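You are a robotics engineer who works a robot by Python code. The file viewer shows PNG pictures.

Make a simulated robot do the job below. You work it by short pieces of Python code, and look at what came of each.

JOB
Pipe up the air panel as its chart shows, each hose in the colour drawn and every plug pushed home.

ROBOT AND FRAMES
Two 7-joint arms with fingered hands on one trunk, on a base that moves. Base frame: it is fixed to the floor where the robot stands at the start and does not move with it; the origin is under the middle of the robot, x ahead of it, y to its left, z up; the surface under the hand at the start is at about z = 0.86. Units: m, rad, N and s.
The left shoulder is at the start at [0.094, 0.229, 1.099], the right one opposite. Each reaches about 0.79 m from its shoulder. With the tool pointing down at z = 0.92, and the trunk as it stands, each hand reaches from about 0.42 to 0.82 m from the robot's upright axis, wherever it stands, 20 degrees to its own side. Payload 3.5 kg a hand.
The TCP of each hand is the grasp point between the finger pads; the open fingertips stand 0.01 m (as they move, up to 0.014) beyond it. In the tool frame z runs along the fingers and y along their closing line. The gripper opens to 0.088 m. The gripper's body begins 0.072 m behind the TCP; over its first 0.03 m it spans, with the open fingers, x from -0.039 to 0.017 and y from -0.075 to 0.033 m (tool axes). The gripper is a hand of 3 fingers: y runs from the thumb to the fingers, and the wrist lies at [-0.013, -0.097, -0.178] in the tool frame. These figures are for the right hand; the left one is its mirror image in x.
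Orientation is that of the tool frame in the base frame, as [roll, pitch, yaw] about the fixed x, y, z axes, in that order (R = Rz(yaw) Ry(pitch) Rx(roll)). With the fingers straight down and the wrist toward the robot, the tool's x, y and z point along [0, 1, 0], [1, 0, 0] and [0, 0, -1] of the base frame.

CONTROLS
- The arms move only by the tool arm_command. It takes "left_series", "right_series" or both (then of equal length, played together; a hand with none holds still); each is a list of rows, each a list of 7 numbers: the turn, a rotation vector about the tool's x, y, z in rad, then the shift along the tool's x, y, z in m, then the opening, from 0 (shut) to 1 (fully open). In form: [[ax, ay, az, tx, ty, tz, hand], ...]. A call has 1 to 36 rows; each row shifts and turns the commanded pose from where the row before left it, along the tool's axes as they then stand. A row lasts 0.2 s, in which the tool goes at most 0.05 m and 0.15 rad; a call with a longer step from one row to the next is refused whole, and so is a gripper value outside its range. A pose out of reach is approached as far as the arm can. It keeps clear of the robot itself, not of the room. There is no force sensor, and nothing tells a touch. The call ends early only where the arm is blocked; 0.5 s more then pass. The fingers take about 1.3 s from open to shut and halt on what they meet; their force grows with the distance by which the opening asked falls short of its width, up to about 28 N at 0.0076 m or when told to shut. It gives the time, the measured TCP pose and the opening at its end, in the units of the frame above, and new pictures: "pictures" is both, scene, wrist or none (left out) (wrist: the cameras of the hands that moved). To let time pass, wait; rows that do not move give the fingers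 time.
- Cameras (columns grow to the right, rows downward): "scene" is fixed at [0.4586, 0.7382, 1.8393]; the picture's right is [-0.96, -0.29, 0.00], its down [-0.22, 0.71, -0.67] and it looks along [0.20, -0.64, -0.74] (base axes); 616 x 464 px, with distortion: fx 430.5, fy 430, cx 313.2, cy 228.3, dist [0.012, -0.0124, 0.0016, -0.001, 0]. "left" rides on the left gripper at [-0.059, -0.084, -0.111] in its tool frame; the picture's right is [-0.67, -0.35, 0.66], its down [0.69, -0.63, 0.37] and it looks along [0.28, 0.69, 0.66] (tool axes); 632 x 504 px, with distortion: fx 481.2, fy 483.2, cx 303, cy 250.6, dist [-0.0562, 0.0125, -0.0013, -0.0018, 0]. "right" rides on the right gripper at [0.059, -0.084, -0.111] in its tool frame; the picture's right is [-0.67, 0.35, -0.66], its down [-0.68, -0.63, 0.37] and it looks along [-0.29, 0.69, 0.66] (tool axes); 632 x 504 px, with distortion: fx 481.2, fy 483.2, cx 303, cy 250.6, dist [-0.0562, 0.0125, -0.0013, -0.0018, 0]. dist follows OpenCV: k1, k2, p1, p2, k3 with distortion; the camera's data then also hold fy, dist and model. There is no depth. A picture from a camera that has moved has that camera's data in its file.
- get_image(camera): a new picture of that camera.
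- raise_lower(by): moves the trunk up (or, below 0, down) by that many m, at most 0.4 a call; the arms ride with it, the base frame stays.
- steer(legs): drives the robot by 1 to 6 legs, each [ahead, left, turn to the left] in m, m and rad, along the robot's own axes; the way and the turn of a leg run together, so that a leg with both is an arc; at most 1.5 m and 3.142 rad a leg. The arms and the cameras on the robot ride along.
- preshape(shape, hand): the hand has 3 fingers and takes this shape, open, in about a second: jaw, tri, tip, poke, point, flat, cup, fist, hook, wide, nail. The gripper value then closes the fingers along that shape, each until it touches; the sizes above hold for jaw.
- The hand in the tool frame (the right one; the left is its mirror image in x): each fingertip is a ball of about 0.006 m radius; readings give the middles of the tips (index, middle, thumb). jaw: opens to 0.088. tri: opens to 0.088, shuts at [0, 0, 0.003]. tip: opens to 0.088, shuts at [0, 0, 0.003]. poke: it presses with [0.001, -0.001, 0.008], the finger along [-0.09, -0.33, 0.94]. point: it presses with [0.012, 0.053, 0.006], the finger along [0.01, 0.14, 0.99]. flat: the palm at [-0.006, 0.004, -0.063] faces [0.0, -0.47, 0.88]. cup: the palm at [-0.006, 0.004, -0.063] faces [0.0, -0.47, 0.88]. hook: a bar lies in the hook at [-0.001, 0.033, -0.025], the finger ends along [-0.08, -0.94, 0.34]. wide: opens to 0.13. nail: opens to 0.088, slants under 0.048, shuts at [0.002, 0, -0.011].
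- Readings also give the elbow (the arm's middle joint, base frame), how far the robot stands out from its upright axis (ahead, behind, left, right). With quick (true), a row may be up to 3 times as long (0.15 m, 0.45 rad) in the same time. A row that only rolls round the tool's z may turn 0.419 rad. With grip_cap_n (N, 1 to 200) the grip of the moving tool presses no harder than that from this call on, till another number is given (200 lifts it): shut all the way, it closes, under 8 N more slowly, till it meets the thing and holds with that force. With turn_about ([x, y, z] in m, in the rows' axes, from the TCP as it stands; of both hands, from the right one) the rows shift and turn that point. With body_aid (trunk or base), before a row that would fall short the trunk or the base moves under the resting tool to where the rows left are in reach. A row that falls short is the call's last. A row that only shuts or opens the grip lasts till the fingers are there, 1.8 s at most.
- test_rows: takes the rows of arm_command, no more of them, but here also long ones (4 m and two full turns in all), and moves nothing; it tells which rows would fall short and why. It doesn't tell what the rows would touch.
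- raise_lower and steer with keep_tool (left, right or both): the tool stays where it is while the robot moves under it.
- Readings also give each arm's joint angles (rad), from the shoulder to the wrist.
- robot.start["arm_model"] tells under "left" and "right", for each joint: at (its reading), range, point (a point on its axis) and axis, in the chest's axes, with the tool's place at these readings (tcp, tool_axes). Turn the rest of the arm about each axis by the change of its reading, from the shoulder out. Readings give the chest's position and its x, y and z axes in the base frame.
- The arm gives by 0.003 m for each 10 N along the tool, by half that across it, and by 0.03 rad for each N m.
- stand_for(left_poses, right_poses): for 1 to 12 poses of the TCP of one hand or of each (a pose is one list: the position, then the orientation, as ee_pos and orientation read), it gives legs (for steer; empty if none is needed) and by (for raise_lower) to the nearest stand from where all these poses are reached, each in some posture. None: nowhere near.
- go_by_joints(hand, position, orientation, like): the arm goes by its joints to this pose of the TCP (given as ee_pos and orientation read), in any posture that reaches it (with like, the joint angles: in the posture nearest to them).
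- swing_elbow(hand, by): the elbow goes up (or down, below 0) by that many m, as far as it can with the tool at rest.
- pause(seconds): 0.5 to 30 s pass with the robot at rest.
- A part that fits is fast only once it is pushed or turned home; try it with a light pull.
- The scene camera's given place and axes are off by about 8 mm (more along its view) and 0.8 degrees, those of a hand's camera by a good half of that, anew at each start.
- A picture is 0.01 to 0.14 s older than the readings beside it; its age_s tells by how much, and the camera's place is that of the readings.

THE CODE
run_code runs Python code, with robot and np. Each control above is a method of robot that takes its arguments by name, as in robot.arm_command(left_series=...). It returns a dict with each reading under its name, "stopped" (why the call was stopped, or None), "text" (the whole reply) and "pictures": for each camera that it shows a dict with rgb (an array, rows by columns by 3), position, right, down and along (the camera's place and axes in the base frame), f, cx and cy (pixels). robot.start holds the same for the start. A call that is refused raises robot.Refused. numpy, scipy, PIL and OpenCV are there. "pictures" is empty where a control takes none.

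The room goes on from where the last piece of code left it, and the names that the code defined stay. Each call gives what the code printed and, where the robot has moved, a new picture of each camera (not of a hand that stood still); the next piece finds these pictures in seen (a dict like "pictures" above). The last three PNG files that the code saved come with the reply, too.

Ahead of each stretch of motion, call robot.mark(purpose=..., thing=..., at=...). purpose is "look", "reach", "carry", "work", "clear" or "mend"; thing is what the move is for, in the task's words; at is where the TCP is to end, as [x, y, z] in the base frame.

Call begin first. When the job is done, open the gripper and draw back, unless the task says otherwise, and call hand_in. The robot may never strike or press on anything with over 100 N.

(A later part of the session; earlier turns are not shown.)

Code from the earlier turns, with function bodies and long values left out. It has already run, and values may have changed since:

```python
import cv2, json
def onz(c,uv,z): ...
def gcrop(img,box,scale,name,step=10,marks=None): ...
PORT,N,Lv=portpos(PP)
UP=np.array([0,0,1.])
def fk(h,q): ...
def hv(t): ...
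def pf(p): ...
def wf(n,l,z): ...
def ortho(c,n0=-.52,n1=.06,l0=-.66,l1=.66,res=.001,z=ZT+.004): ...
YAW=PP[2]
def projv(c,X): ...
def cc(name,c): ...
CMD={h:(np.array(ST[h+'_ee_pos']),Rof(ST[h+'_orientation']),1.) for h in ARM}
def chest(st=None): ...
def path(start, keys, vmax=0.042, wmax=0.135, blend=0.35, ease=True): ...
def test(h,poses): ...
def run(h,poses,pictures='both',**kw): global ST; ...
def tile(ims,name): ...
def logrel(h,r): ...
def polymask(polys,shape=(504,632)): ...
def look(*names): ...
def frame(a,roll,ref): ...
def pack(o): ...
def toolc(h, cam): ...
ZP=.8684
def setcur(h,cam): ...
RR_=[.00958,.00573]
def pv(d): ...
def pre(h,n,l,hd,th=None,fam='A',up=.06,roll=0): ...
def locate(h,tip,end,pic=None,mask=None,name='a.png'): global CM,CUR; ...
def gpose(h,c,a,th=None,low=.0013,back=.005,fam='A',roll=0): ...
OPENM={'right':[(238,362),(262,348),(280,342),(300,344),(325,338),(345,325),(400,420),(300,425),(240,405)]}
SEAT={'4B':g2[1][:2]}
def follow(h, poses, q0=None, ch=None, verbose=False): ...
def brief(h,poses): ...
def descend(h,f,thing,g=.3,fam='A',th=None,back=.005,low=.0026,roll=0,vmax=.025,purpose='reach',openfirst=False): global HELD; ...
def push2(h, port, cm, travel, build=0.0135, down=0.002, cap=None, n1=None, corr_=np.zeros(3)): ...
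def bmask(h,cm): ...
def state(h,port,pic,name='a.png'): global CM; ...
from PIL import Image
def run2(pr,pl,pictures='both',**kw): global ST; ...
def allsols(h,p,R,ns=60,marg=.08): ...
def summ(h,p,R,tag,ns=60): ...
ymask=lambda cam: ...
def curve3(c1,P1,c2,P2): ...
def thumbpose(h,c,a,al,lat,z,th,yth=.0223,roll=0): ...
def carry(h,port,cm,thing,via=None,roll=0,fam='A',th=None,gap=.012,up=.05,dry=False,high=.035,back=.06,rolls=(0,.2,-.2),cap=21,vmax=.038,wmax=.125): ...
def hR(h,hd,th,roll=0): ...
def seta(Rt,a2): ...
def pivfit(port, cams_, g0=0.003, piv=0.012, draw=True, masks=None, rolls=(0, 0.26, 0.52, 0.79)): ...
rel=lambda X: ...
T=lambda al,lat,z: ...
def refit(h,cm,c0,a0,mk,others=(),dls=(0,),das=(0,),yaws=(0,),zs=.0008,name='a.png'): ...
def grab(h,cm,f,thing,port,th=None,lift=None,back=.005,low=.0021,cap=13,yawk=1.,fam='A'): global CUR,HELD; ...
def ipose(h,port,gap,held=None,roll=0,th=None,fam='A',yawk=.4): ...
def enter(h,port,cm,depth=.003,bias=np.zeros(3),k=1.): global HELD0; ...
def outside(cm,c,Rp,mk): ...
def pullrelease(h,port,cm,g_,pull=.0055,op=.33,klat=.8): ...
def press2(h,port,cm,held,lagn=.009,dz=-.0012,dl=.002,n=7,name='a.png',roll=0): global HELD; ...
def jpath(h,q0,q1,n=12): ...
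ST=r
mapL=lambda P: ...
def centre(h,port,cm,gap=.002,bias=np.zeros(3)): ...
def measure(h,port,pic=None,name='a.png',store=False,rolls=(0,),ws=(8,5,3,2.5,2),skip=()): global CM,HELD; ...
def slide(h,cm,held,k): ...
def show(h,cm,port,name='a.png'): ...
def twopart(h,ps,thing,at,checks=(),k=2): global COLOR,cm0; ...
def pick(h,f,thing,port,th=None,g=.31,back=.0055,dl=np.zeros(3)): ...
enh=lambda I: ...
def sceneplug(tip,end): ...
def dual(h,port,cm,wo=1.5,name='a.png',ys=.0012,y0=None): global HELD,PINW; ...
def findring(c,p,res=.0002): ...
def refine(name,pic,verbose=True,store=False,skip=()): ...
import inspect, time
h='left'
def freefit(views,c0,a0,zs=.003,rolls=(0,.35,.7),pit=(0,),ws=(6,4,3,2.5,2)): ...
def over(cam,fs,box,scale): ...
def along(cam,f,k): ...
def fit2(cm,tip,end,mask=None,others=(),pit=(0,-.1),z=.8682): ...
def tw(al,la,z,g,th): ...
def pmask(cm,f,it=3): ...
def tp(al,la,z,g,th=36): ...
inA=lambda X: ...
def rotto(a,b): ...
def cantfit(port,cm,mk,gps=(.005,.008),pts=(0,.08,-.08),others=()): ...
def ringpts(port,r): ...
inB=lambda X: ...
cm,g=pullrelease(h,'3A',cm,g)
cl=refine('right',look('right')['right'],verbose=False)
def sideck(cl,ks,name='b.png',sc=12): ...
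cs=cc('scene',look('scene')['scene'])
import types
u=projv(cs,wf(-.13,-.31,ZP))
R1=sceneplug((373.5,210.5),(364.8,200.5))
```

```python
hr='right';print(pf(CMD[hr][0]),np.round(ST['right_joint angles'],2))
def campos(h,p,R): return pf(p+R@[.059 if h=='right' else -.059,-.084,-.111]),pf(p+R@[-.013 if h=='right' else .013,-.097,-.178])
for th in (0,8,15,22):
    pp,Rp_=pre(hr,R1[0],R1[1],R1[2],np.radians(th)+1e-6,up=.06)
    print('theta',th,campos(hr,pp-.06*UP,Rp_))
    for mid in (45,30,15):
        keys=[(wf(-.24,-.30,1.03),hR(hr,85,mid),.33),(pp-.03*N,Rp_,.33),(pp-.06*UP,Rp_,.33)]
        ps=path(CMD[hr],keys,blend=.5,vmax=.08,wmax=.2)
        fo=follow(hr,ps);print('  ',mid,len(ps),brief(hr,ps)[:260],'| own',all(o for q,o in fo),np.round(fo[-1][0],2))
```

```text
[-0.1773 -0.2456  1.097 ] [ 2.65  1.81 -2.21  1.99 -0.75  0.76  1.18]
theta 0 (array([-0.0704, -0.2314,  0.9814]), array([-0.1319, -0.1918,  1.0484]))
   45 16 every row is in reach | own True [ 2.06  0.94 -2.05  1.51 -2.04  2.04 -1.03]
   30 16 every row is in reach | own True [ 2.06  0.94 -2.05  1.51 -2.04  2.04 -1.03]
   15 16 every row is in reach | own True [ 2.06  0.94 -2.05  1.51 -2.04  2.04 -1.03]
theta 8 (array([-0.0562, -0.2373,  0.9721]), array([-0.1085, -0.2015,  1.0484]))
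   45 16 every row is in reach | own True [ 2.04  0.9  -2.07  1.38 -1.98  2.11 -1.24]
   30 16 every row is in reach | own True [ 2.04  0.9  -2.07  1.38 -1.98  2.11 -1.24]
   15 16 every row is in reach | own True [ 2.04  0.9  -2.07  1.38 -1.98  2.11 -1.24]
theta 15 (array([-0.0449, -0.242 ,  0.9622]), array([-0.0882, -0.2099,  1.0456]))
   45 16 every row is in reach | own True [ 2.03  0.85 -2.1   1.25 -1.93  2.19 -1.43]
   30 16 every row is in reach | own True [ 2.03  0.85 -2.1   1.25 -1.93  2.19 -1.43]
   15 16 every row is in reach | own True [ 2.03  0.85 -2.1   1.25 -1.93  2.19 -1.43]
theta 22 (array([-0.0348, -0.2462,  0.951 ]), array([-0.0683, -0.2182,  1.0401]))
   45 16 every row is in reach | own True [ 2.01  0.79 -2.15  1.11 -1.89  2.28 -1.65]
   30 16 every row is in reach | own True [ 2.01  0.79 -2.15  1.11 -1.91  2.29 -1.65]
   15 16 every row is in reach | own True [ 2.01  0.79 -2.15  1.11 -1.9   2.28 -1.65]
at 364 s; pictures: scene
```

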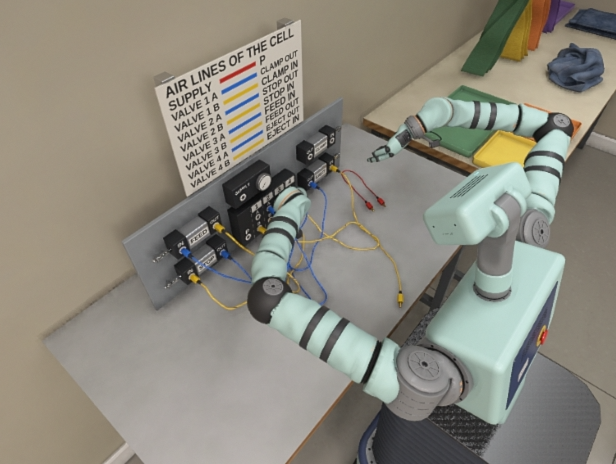

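```python
th0=np.radians(11);pp,Rp_=pre(hr,R1[0],R1[1],R1[2],th0,up=.06);pg=pp-.06*UP
keysR=[(wf(-.24,-.30,1.03),hR(hr,85,25),.33),(pp-.02*N,Rp_,.33)]
psR=path(CMD[hr],keysR,blend=.5,wmax=.145);print(len(psR))
fo=follow(hr,psR+[(pg,Rp_,0)]);Rc_,pc_=chest()
for (p_,R_,_),(q,o) in list(zip(psR+[(pg,Rp_,0)],fo))[::2]+[((pg,Rp_,0),fo[-1])]:
    pts=fk(hr,q)[2]@Rc_.T+pc_;print(np.round(pf(p_),2),'cam',np.round(campos(hr,p_,R_)[0],3),'j5,6,7',np.round(pf(pts[4:]),2).tolist(),'elbow',np.round(pf(pts[3]),2))
def K(n,l,z,hd,th,roll=0): R=hR(hr,hd,th,roll);return (wf(n,l,z)-R@[0,0,.0033],R,0)
slide_=[K(-.21,-.28,.8665,130,28),K(-.25,-.27,.8665,95,48)]
hi=[K(-.25,-.26,1.05,90,60),K(-.26,-.12,1.21,85,62),K(-.335,.10,1.20,80,60),K(-.37,.18,1.13,60,55),K(-.2,.12,1.06,15,45),K(-.085,.09,.97,0,42),K(-.03,.09,.922,0,42)]
allp=path(CMD[hr],keysR+[(pg,Rp_,0)]+slide_+hi,blend=.5,vmax=.12,wmax=.3);print(len(allp),brief(hr,allp[:36]))
# left parking
cL=cm;pL,RL=toolc('left',cL)
def camat(h,cm,p,R):
    p0,R0=toolc(h,cm);Q=R@R0.T;c=dict(cm);c['position']=p+Q@(cm['position']-p0)
    for k in ('right','down','along'): c[k]=Q@np.array(cm[k])
    return c
for n_,l_,z_,hd,th in ((-.17,.30,1.10,-15,45),(-.17,.33,1.10,-10,55),(-.17,.35,1.12,-10,55),(-.17,.35,1.12,0,60),(-.15,.38,1.10,-10,60)):
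    c=camat('left',cL,wf(n_,l_,z_),hR('left',hd,th));print((n_,l_,z_,hd,th),pf(c['position']),np.round(projv(c,np.array([PORT[k] for k in ('P','S','1A','CO','CI')]))).tolist())
```

```text
20
[-0.18 -0.25  1.09] cam [-0.278 -0.361  1.118] j5,6,7 [[-0.44, -0.48, 1.21], [-0.28, -0.38, 1.22], [-0.25, -0.34, 1.19]] elbow [-0.53 -0.51  1.2 ]
[-0.19 -0.26  1.08] cam [-0.257 -0.391  1.118] j5,6,7 [[-0.42, -0.49, 1.21], [-0.25, -0.4, 1.22], [-0.24, -0.36, 1.18]] elbow [-0.51 -0.5   1.19]
[-0.21 -0.27  1.07] cam [-0.231 -0.411  1.118] j5,6,7 [[-0.39, -0.49, 1.2], [-0.21, -0.41, 1.22], [-0.22, -0.37, 1.18]] elbow [-0.49 -0.5   1.18]
[-0.22 -0.28  1.05] cam [-0.204 -0.418  1.115] j5,6,7 [[-0.36, -0.48, 1.18], [-0.18, -0.4, 1.21], [-0.2, -0.37, 1.17]] elbow [-0.45 -0.49  1.16]
[-0.23 -0.29  1.04] cam [-0.177 -0.414  1.11 ] j5,6,7 [[-0.34, -0.46, 1.19], [-0.16, -0.39, 1.2], [-0.19, -0.36, 1.16]] elbow [-0.43 -0.47  1.18]
[-0.23 -0.3   1.02] cam [-0.148 -0.395  1.1  ] j5,6,7 [[-0.32, -0.43, 1.21], [-0.14, -0.36, 1.19], [-0.17, -0.34, 1.15]] elbow [-0.41 -0.44  1.2 ]
[-0.22 -0.3   1.  ] cam [-0.117 -0.364  1.086] j5,6,7 [[-0.29, -0.4, 1.21], [-0.12, -0.32, 1.17], [-0.15, -0.31, 1.13]] elbow [-0.39 -0.41  1.22]
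[-0.21 -0.29  0.98] cam [-0.091 -0.327  1.07 ] j5,6,7 [[-0.28, -0.36, 1.21], [-0.11, -0.28, 1.16], [-0.14, -0.29, 1.11]] elbow [-0.37 -0.38  1.22]
[-0.19 -0.29  0.96] cam [-0.076 -0.287  1.052] j5,6,7 [[-0.27, -0.34, 1.2], [-0.11, -0.24, 1.14], [-0.14, -0.26, 1.09]] elbow [-0.36 -0.36  1.22]
[-0.18 -0.29  0.94] cam [-0.071 -0.248  1.033] j5,6,7 [[-0.26, -0.32, 1.19], [-0.12, -0.21, 1.11], [-0.14, -0.24, 1.07]] elbow [-0.35 -0.35  1.21]
[-0.16 -0.29  0.87] cam [-0.051 -0.239  0.968] j5,6,7 [[-0.24, -0.31, 1.14], [-0.1, -0.21, 1.05], [-0.12, -0.23, 1.0]] elbow [-0.32 -0.34  1.17]
[-0.16 -0.29  0.87] cam [-0.051 -0.239  0.968] j5,6,7 [[-0.24, -0.31, 1.14], [-0.1, -0.21, 1.05], [-0.12, -0.23, 1.0]] elbow [-0.32 -0.34  1.17]
26 right hand would fall short: row 24, 25, 26 (row 24: the arm would meet the other arm; short by 0.064 m and 0.175 rad; the last pose is in reach with the trunk moved by 0.05 m; with body_aid the robot looks for a place from which the rows are in reach)
(-0.17, 0.3, 1.1, -15, 45) [-0.2563  0.4099  1.134 ] [[418.0, 296.0], [263.0, 339.0], [353.0, 286.0], [226.0, 218.0], [212.0, 193.0]]
(-0.17, 0.33, 1.1, -10, 55) [-0.2697  0.4327  1.1141] [[430.0, 221.0], [284.0, 276.0], [367.0, 217.0], [245.0, 162.0], [229.0, 138.0]]
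(-0.17, 0.35, 1.12, -10, 55) [-0.2697  0.4527  1.1341] [[437.0, 205.0], [297.0, 257.0], [376.0, 202.0], [255.0, 152.0], [239.0, 130.0]]
(-0.17, 0.35, 1.12, 0, 60) [-0.2868  0.4338  1.1239] [[434.0, 133.0], [291.0, 193.0], [370.0, 130.0], [241.0, 75.0], [222.0, 48.0]]
(-0.15, 0.38, 1.1, -10, 60) [-0.2505  0.4828  1.1039] [[417.0, 165.0], [280.0, 224.0], [358.0, 166.0], [246.0, 129.0], [232.0, 109.0]]
at 364 s; pictures: scene
```

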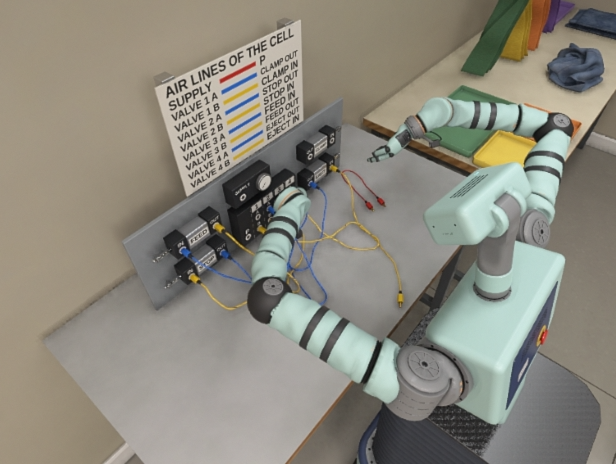

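```python
setcur('left',cm);st=CMD['left']
keysL=[(st[0]+.05*UP-.025*N,st[1],.33),(wf(-.15,.08,1.11),hR('left',0,52),.33),(wf(-.17,.35,1.12),hR('left',0,60),.33)]
psL=path(st,keysL,blend=.5,vmax=.032);print(len(psL),brief('left',psL),brief('right',psR))
robot.mark(purpose='reach',thing='red hose plug for P',at=list(pg))
r=run2(psR,psL,pictures='both')
COLOR='red';h='right';cl=refine('left',r['pictures']['left']);cm=refine(h,r['pictures'][h]);cs=cc('scene',r['pictures']['scene']);Image.fromarray(ortho(cs)).save('c.png')
Image.fromarray(cv2.resize(cl['rgb'],None,fx=2,fy=2,interpolation=cv2.INTER_CUBIC)).save('b.png')
```

```text
18 every row is in reach every row is in reach
right t 369.2 stopped None err [ 0.8 -1.4 -1. ] rot [ 0.1  2.  -2.8] q [ 2.25  0.93 -2.23  1.46 -1.83  2.14 -1.34] elbow [-0.3519 -0.3364  1.2295]
left t 369.2 stopped None err [-1.7  0.4  0.3] rot [ 7.9 -2.2 -5.5] q [ 1.73  2.02 -1.27  1.96  2.7  -0.73 -1.67] elbow [-0.5976  0.5215  1.1809]
left ['P', 'S', '1A', 'CO', 'CI'] pose corr [-0.4 -1.6  0.2  1.3  0.1  0.5] res px [0.02 0.1  0.03 0.07 0.09]
right no ports
at 369 s; pictures: scene, right, left, c.png, b.png
```

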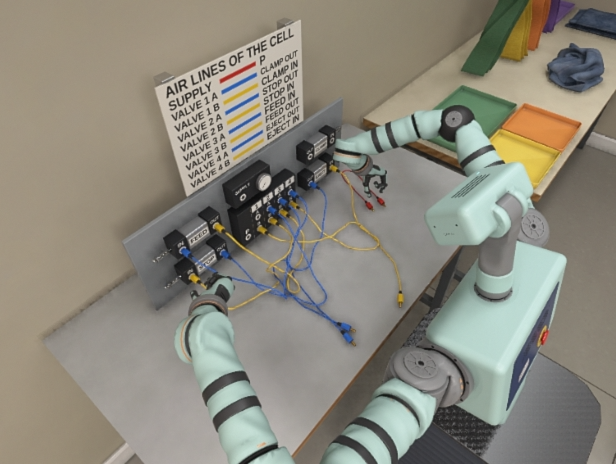

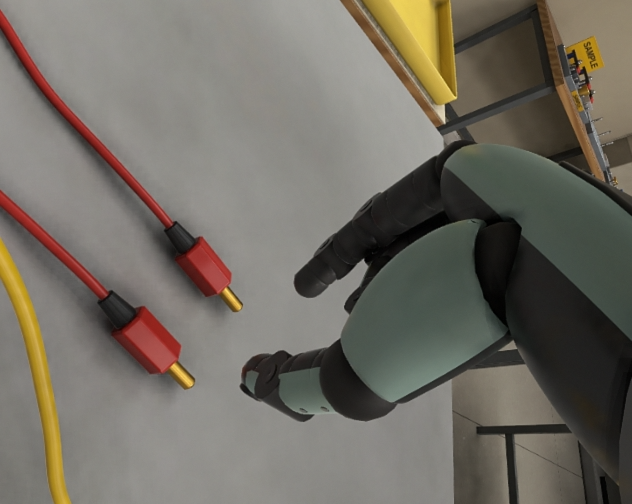

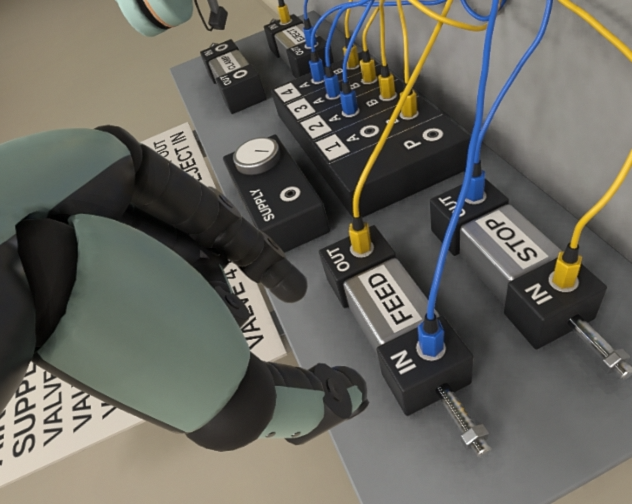

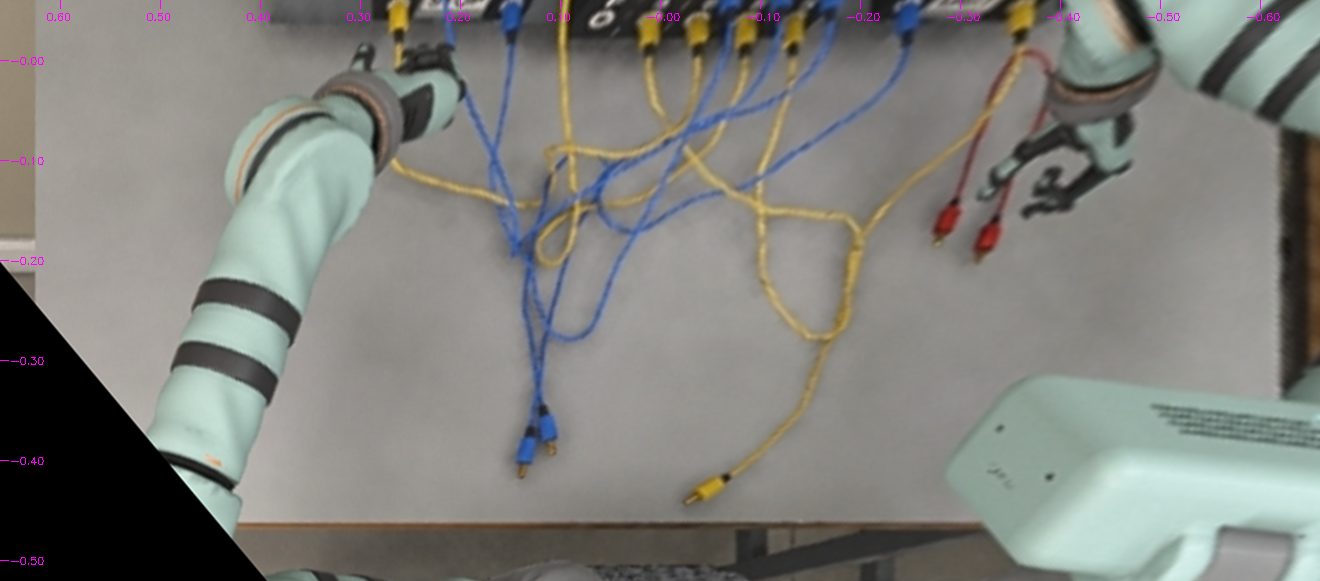

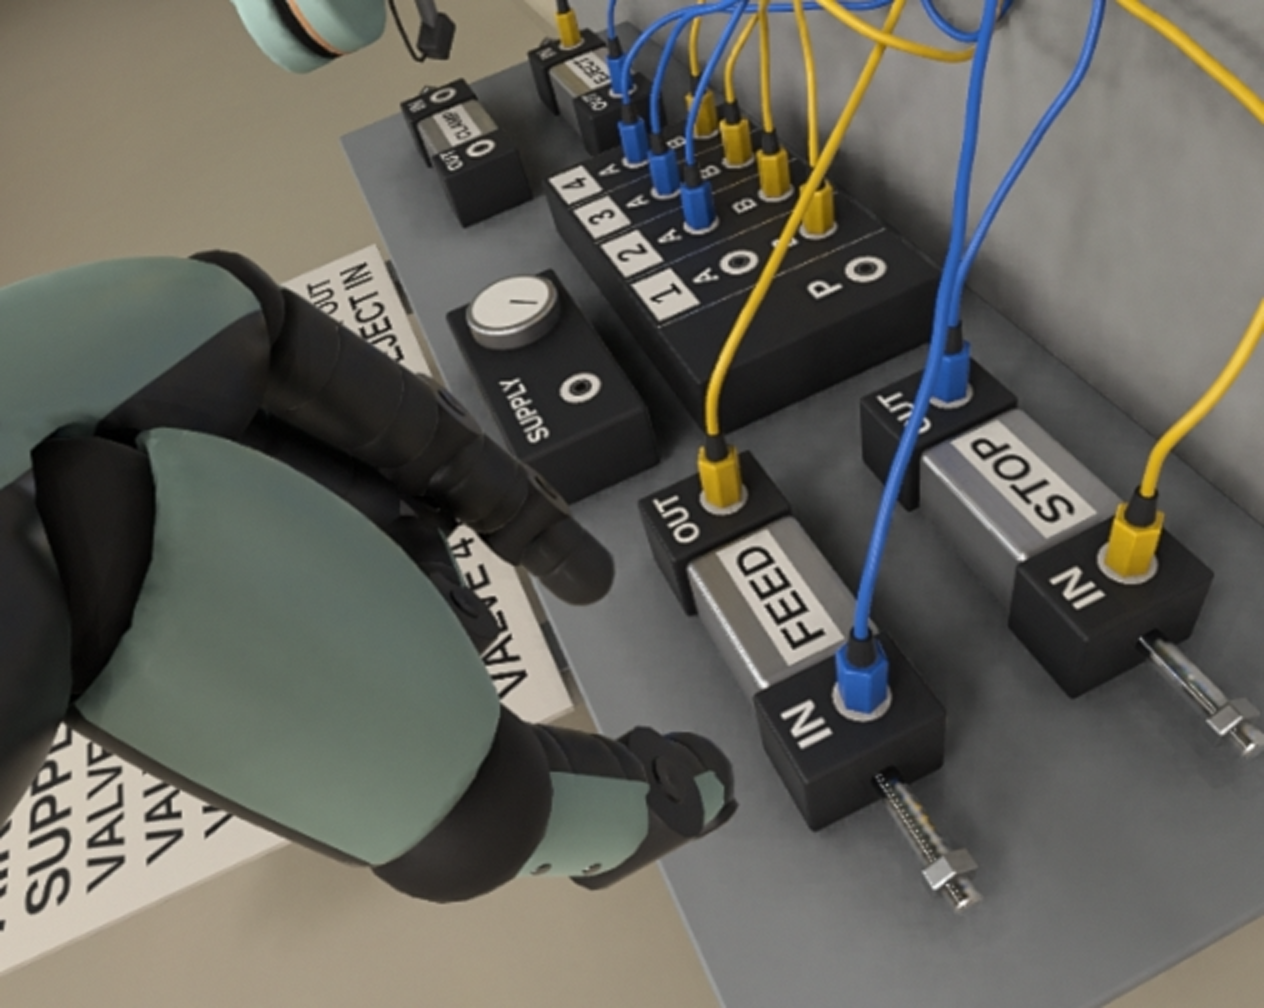

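```python
COL={'FI':'blue','FO':'yellow','SI':'yellow','SO':'blue','1B':'yellow','2B':'yellow','3B':'yellow','4B':'yellow','2A':'blue','3A':'blue','4A':'blue','1A':'blue','EO':'blue','EI':'yellow','CO':'blue','CI':'yellow','P':'red','S':'red'}
for k in ('FI','FO','SI','SO','2B','2A','3A','4A'):
    COLOR=COL[k];pivfit(k,[cl])
sideck(cl,['FI','FO','SI','2A','3A'])
COLOR='red';cm,f=locate(h,(191,385),(104,298),r['pictures'][h])
```

```text
FI gap mm 1.7 score 53 centre [-13.7   0.4  -0.3] yaw,pitch [-0.9  0.7]
FO gap mm 1.3 score 36 centre [-13.3  -0.1  -0.3] yaw,pitch [0.3 0.8]
SI gap mm 0.4 score 43 centre [-12.4  -0.1  -0.1] yaw,pitch [0.3 0.1]
SO gap mm 0.8 score 31 centre [-12.8  -0.1   0. ] yaw,pitch [ 0.1 -0.1]
2B gap mm 1.8 score 25 centre [-13.8  -0.1   0. ] yaw,pitch [ 0.3 -0. ]
2A gap mm 1.2 score 30 centre [-13.2  -0.    0.1] yaw,pitch [ 0.  -0.1]
3A gap mm 1.3 score 27 centre [-13.3   0.1  -0.2] yaw,pitch [-0.2  0.4]
4A gap mm 1.7 score 26 centre [-13.7   0.    0.1] yaw,pitch [-0.  -0.2]
right no ports
plug n,l,z [-0.1614 -0.2827  0.8674] heading 156.6 pitch -0.2 edges 212 rms 0.2
at 369 s; pictures: b.png, a.png
```

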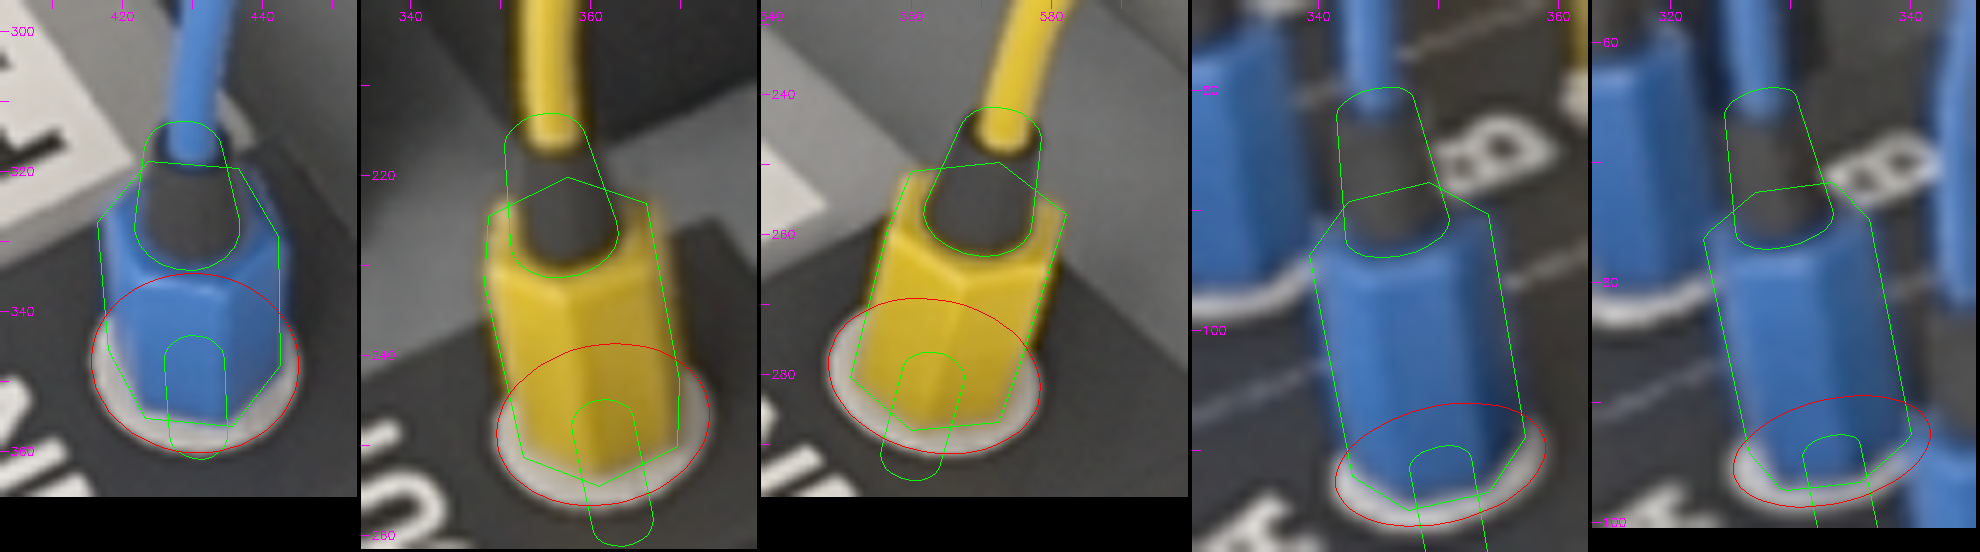

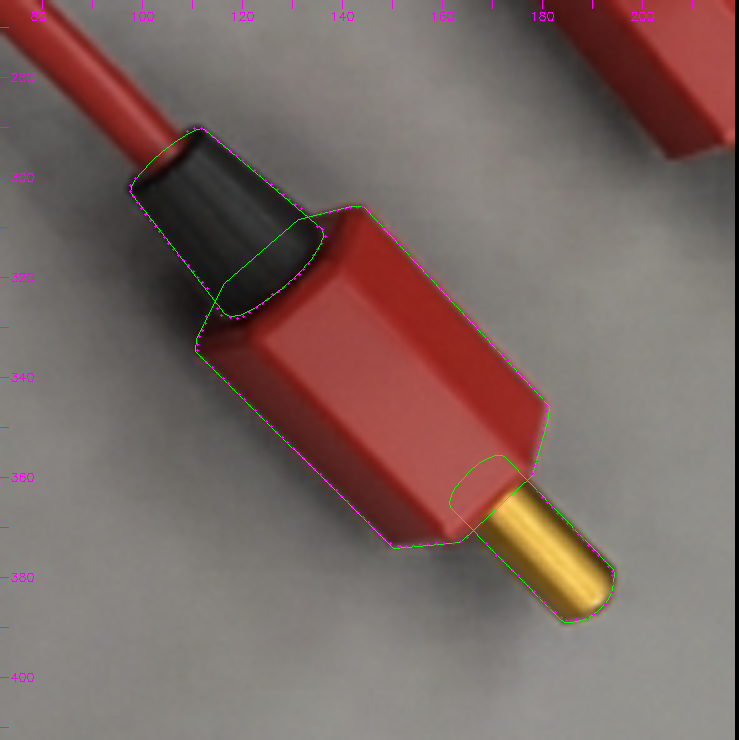

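```python
CUR=f;YFIX=None
cm,fb=descend(h,(f[0]+.0017*UP,f[1]),'red hose plug',g=.31,back=.0058,th=th0)
cl=refine('left',look('left')['left'],verbose=False);gcrop(cl['rgb'],(150,0,330,100),7,'b.png')
```

```text
right t 370.3 rows 4 stopped None err n,l,z mm [-1.3 -3.2  1.4] rot mrad [-6. -4.  3.] open 0.0286 q [ 2.09  0.85 -2.2   1.33 -1.82  2.05 -1.29]
[[-0.0005, 0.0196, 0.002], [-0.0073, -0.0041, -0.0387], [0.0004, -0.0203, 0.0028]] [0.5858, -0.2712, 0.8712]
edges [72] rms [0.23]
plug vs tips: ahead 4.6 left -2.3 up 0.7 yaw -0.2 plug z 0.8682198303651261
at 370 s; pictures: scene, right, b.png
```

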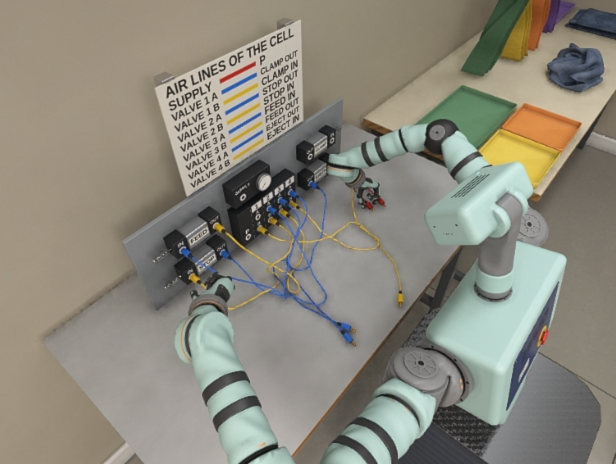

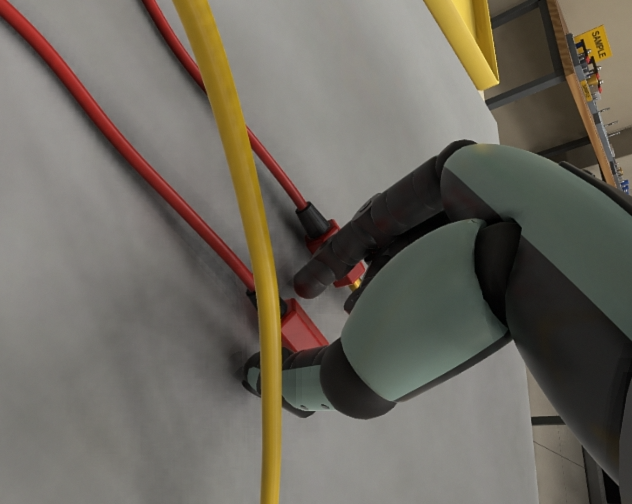

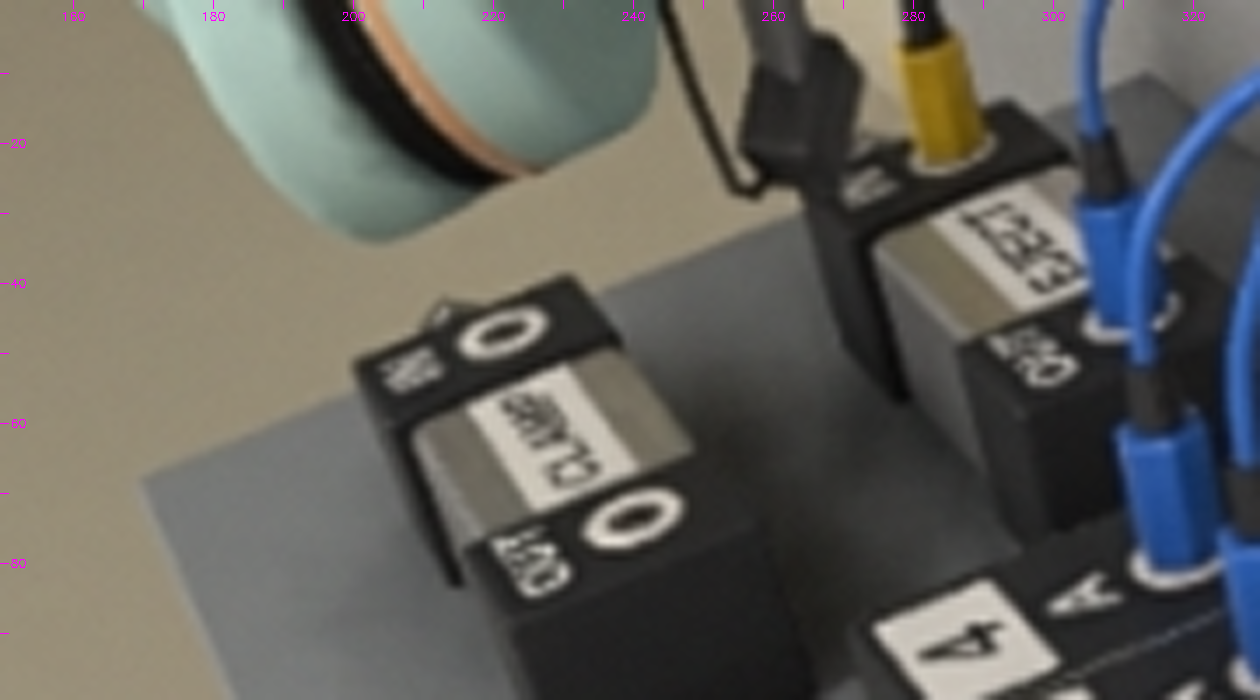

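```python
setcur(h,cm);p,R,_=CMD[h];a=fb[1][:,0].copy();a[2]=0;a/=np.linalg.norm(a);s_=np.cross(UP,a)
m=p+R@[0,0,.0033];d=(np.r_[fb[0][:2],.8673]-.0058*a-.001*UP)-m;print(pv(d));p1=p+d
HELD=(R.T@(np.r_[fb[0][:2],.8673]-p1),R.T@fb[1])
ps=[(p1,R,.2)]+[(p1,R,0.)]*4
k1=K(-.205,-.281,.8695,132,27);k2=K(-.25,-.272,.8688,98,47);k3=K(-.253,-.268,.8665,95,48)
ps+=path((p1,R,0),[(p1+.003*UP+.004*a,R,0),k1,k2],blend=.5,vmax=.02,wmax=.125)+[k3]
print(len(ps),brief(h,ps))
robot.mark(purpose='carry',thing='red hose plug to P',at=list(PORT['P']-.04*N))
r=run(h,ps,pictures='wrist',grip_cap_n=12);logrel(h,r);print(r[h+'_fingertips'])
cm=refine(h,r['pictures'][h]);p,R=toolc(h,cm)
m=p+R@[0,0,.0033];a2=hv(np.radians(95)+YAW);a2=a2*np.cos(.1)+UP*np.sin(.1);HELD=(R.T@(m+.0058*a2+.001*UP-p),R.T@frame(a2,0,UP))
cm,_=measure(h,None,r['pictures'][h],rolls=(0,.26,.52,.79),ws=(12,8,5,3,2.5,2))
```

```text
[ 2.   1.6 -1.2]
17 every row is in reach
right t 374.3 rows 17 stopped None err n,l,z mm [-0.4  1.8  0.8] rot mrad [-1.7 -4.2 -1. ] open 0.01 q [ 1.77  1.29 -1.94  1.44 -1.08  2.03 -0.89]
[[-0.0003, 0.0105, 0.0025], [-0.0069, -0.0024, -0.0497], [0.0004, -0.012, 0.002]]
right no ports
right no ports
in tool c [-3.7 -1.3  5. ] a [-0.736  0.075  0.673] tilt 42.3 | vs tips: ahead 4.5 up 0.5 lat -0.6 score 38 edges 83 pin edges 0 pin px out/miss/in (0, 0, 0)
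pinch y mm -1.6
at 374 s; pictures: scene, right, a.png
```

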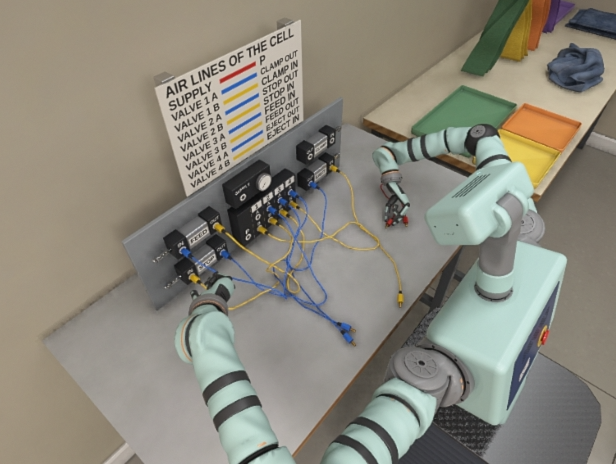

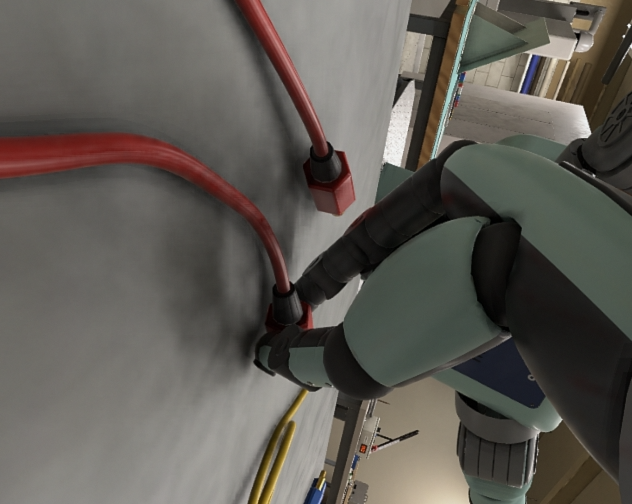

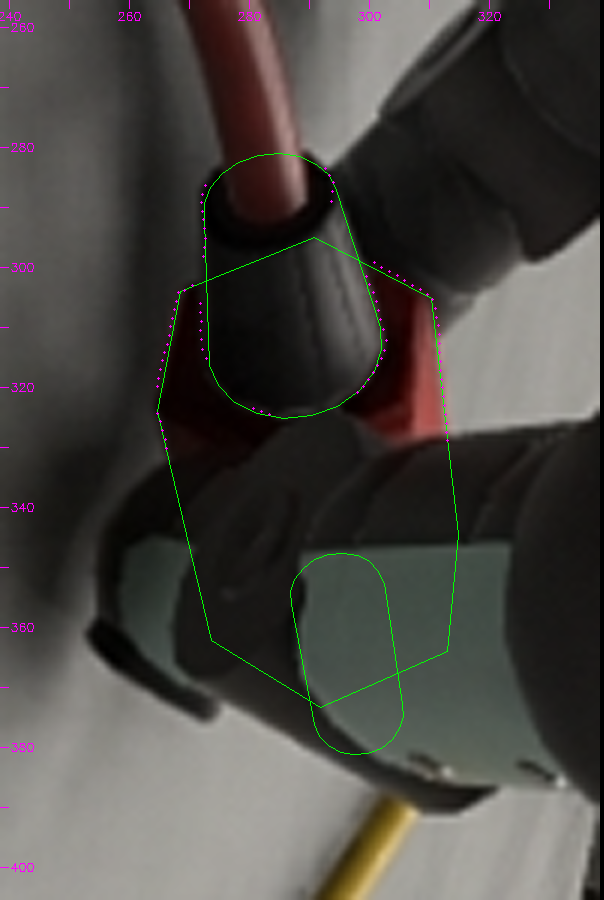

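```python
setcur(h,cm);r=run(h,[(CMD[h][0]+.001*UP,CMD[h][1],0.)]*2,pictures='both',grip_cap_n=21);logrel(h,r);print(r[h+'_fingertips'])
cm,_=measure(h,None,r['pictures'][h],rolls=(0,.2,-.2))
print(pf(onz(cm,(330,183),.8675)),pf(onz(cm,(321,150),.8675)))
cs=cc('scene',r['pictures']['scene']);Image.fromarray(ortho(cs)).save('c.png')
```

```text
right t 375.2 rows 2 stopped None err n,l,z mm [-0.6  0.3 -1.7] rot mrad [-1.8 -0.5  0.2] open 0.0075 q [ 1.77  1.29 -1.94  1.44 -1.08  2.04 -0.89]
[[0.0011, 0.0088, 0.0035], [-0.0069, -0.0024, -0.0497], [-0.0029, -0.0109, 0.0014]]
right no ports
in tool c [-4.9 -1.1  3.8] a [-0.771  0.182  0.611] tilt 37.6 | vs tips: ahead 3.8 up 1.4 lat -0.1 score 43 edges 87 pin edges 0 pin px out/miss/in (0, 0, 0)
pinch y mm -1.9
[-0.2851 -0.3033  0.8675] [-0.2699 -0.3222  0.8675]
at 375 s; pictures: scene, a.png, c.png
```

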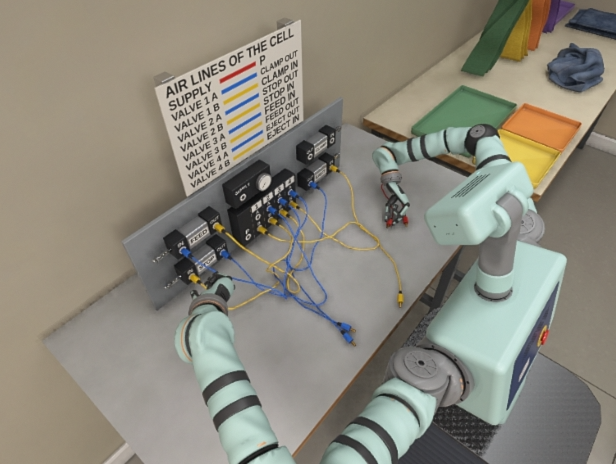

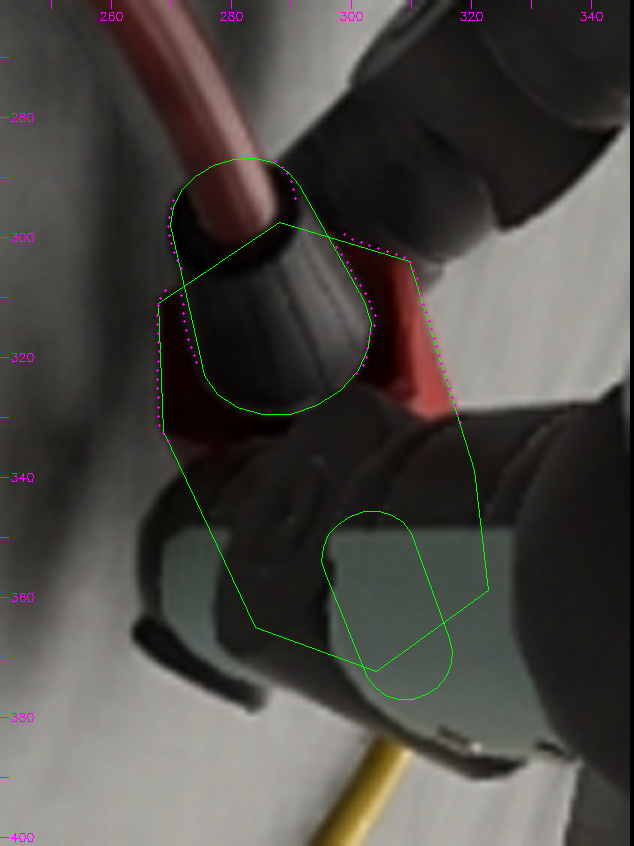

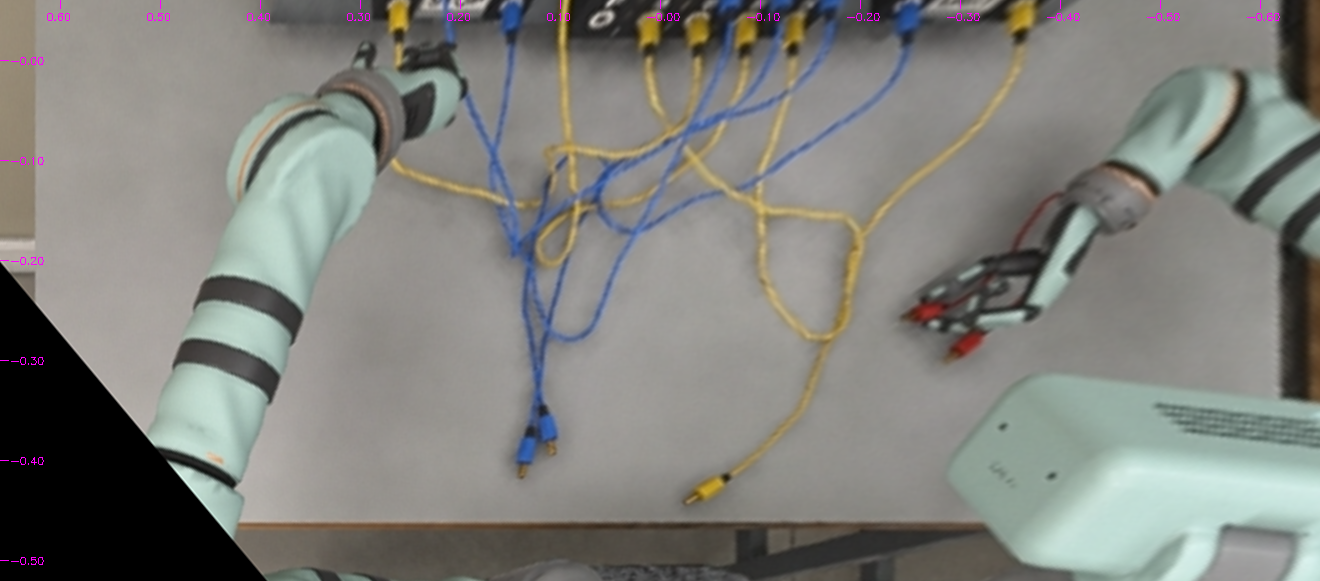

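```python
setcur(h,cm);p,R=toolc(h,cm);c0=p+R@HELD[0];a0=R@HELD[1][:,0];a0[2]=0;a0/=np.linalg.norm(a0)
robot.mark(purpose='mend',thing='grip the red plug squarely',at=list(p))
r=run(h,[(p,R,.29)],pictures='wrist');logrel(h,r);print(r[h+'_fingertips'])
cm=refine(h,r['pictures'][h]);f=refit(h,cm,np.r_[c0[:2],.8675],a0,polymask([OPENM[h]]),dls=(-.002,0,.002),yaws=(0,-.1,.1))
```

```text
right t 376.6 rows 1 stopped None err n,l,z mm [0.3 0.  0.3] rot mrad [1.3 0.6 0.8] open 0.0247 q [ 1.77  1.29 -1.94  1.44 -1.08  2.04 -0.89]
[[-0.0005, 0.0187, 0.0028], [-0.0072, -0.0043, -0.041], [-0.0006, -0.0202, 0.0024]]
right no ports
score 63 [-0.2547 -0.2642  0.8681] plug vs tips: ahead 2.0 left -0.2 up 1.0 yaw 26.9 pitch -0.2 tips z 0.8671
at 377 s; pictures: scene, right, a.png
```

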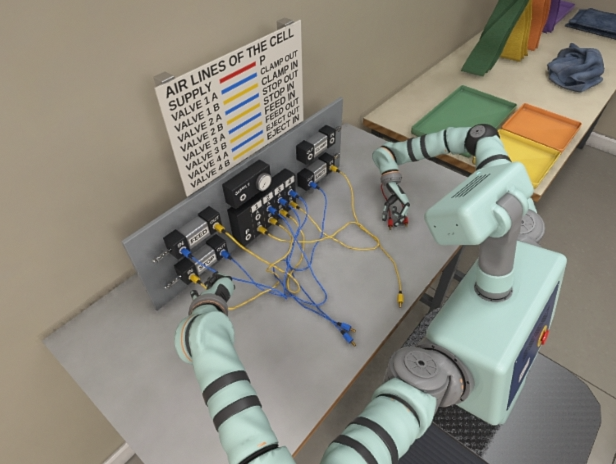

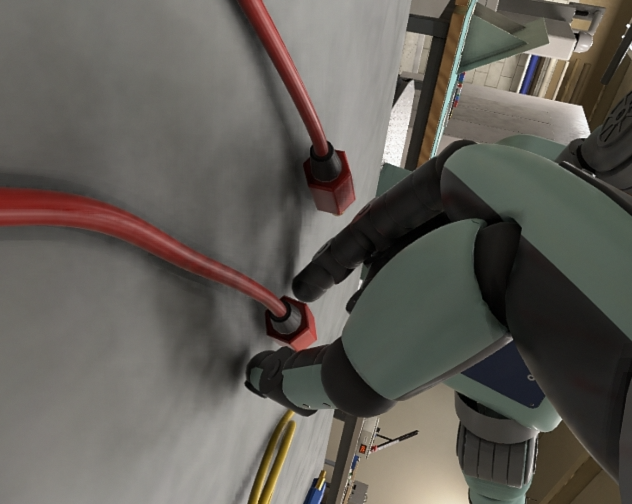

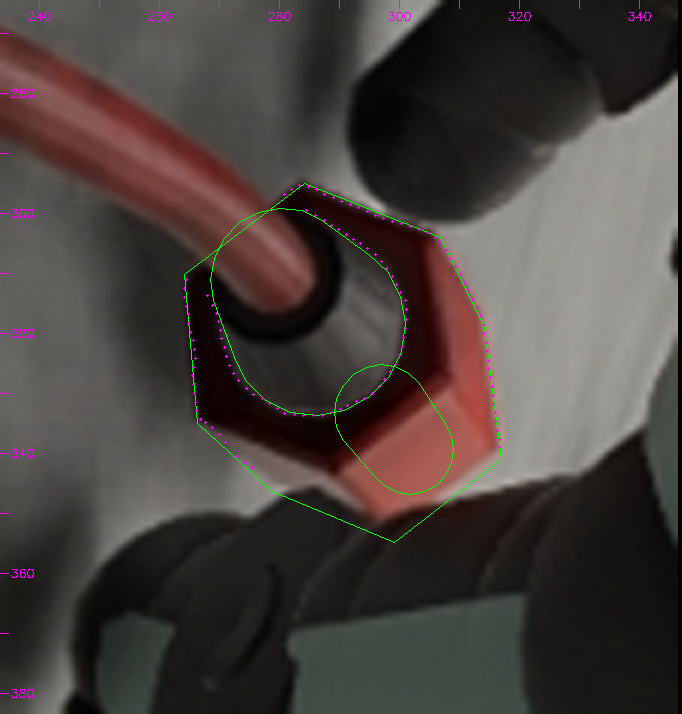

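```python
setcur(h,cm);a1=f[1][:,0].copy();a1[2]=0;a1/=np.linalg.norm(a1)
pg,Rg=gpose(h,np.r_[f[0][:2],.8678],a1,np.radians(46),.0015,.006)
ps=path(CMD[h],[(pg,Rg,.27)],vmax=.006,wmax=.125,ease=False);print(brief(h,ps),campos(h,pg,Rg))
r=run(h,ps,pictures='wrist');logrel(h,r);print(r[h+'_fingertips'])
cm=refine(h,r['pictures'][h]);f=refit(h,cm,f[0],a1,polymask([OPENM[h]]),dls=(-.002,0,.002),yaws=(0,-.1,.1))
```

```text
every row is in reach (array([-0.1136, -0.3263,  0.9033]), array([-0.1037, -0.3177,  1.0016]))
right t 378.0 rows 4 stopped None err n,l,z mm [ 1.7 -0.3  0.8] rot mrad [ 0.6 -1.2  7. ] open 0.0239 q [ 1.88  1.06 -2.08  1.28 -1.48  2.4  -1.43]
[[-0.0005, 0.0187, 0.0028], [-0.0071, -0.0024, -0.0397], [0.0, -0.0195, 0.0028]]
right no ports
score 53 [-0.2545 -0.2621  0.8676] plug vs tips: ahead 7.8 left -0.5 up 1.6 yaw 1.3 pitch 0.1 tips z 0.8660
at 378 s; pictures: scene, right, a.png
```

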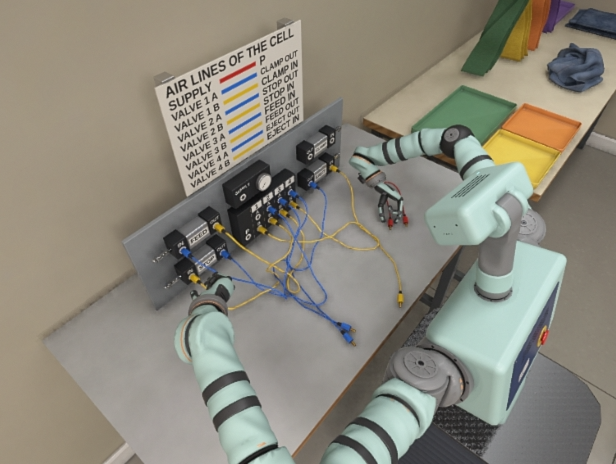

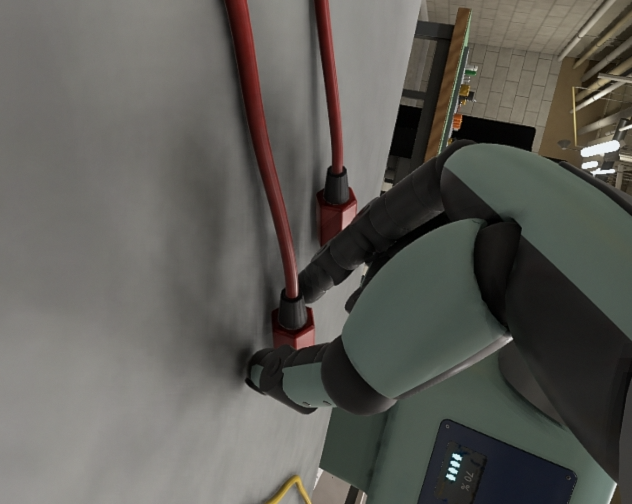

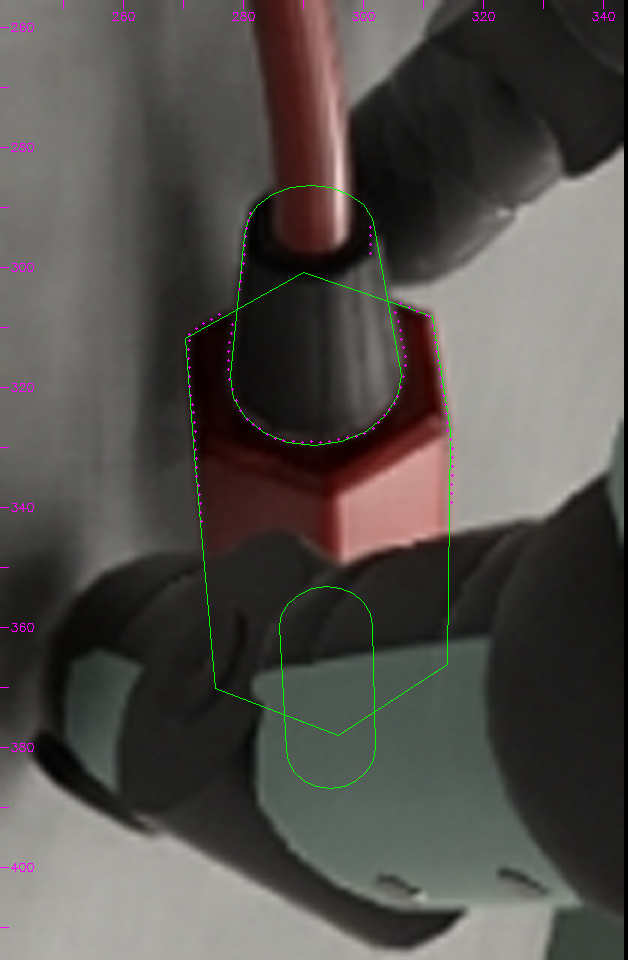

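```python
cm=grab(h,cm,f,'red hose plug to P','P',th=np.radians(46),back=.0064,low=.0023)
```

```text
right t 380.4 rows 9 stopped None err n,l,z mm [ 0.4 -1.2  1.2] rot mrad [ 0.7  0.8 -6.7] open 0.0117 q [ 1.96  1.08 -2.1   1.31 -1.52  2.48 -1.48]
[[0.0009, 0.0103, 0.0028], [-0.0069, -0.0023, -0.0496], [0.0, -0.0114, 0.0023]]
right no ports
in tool c [-5.8 -0.6  8.4] a [-0.707  0.008  0.707] tilt 45.0 | vs tips: ahead 8.5 up 0.2 lat -0.1 score 63 edges 78 pin edges 13 pin px out/miss/in (0, 0, 78)
pinch y mm -0.7
at 380 s; pictures: scene, right, a.png
```

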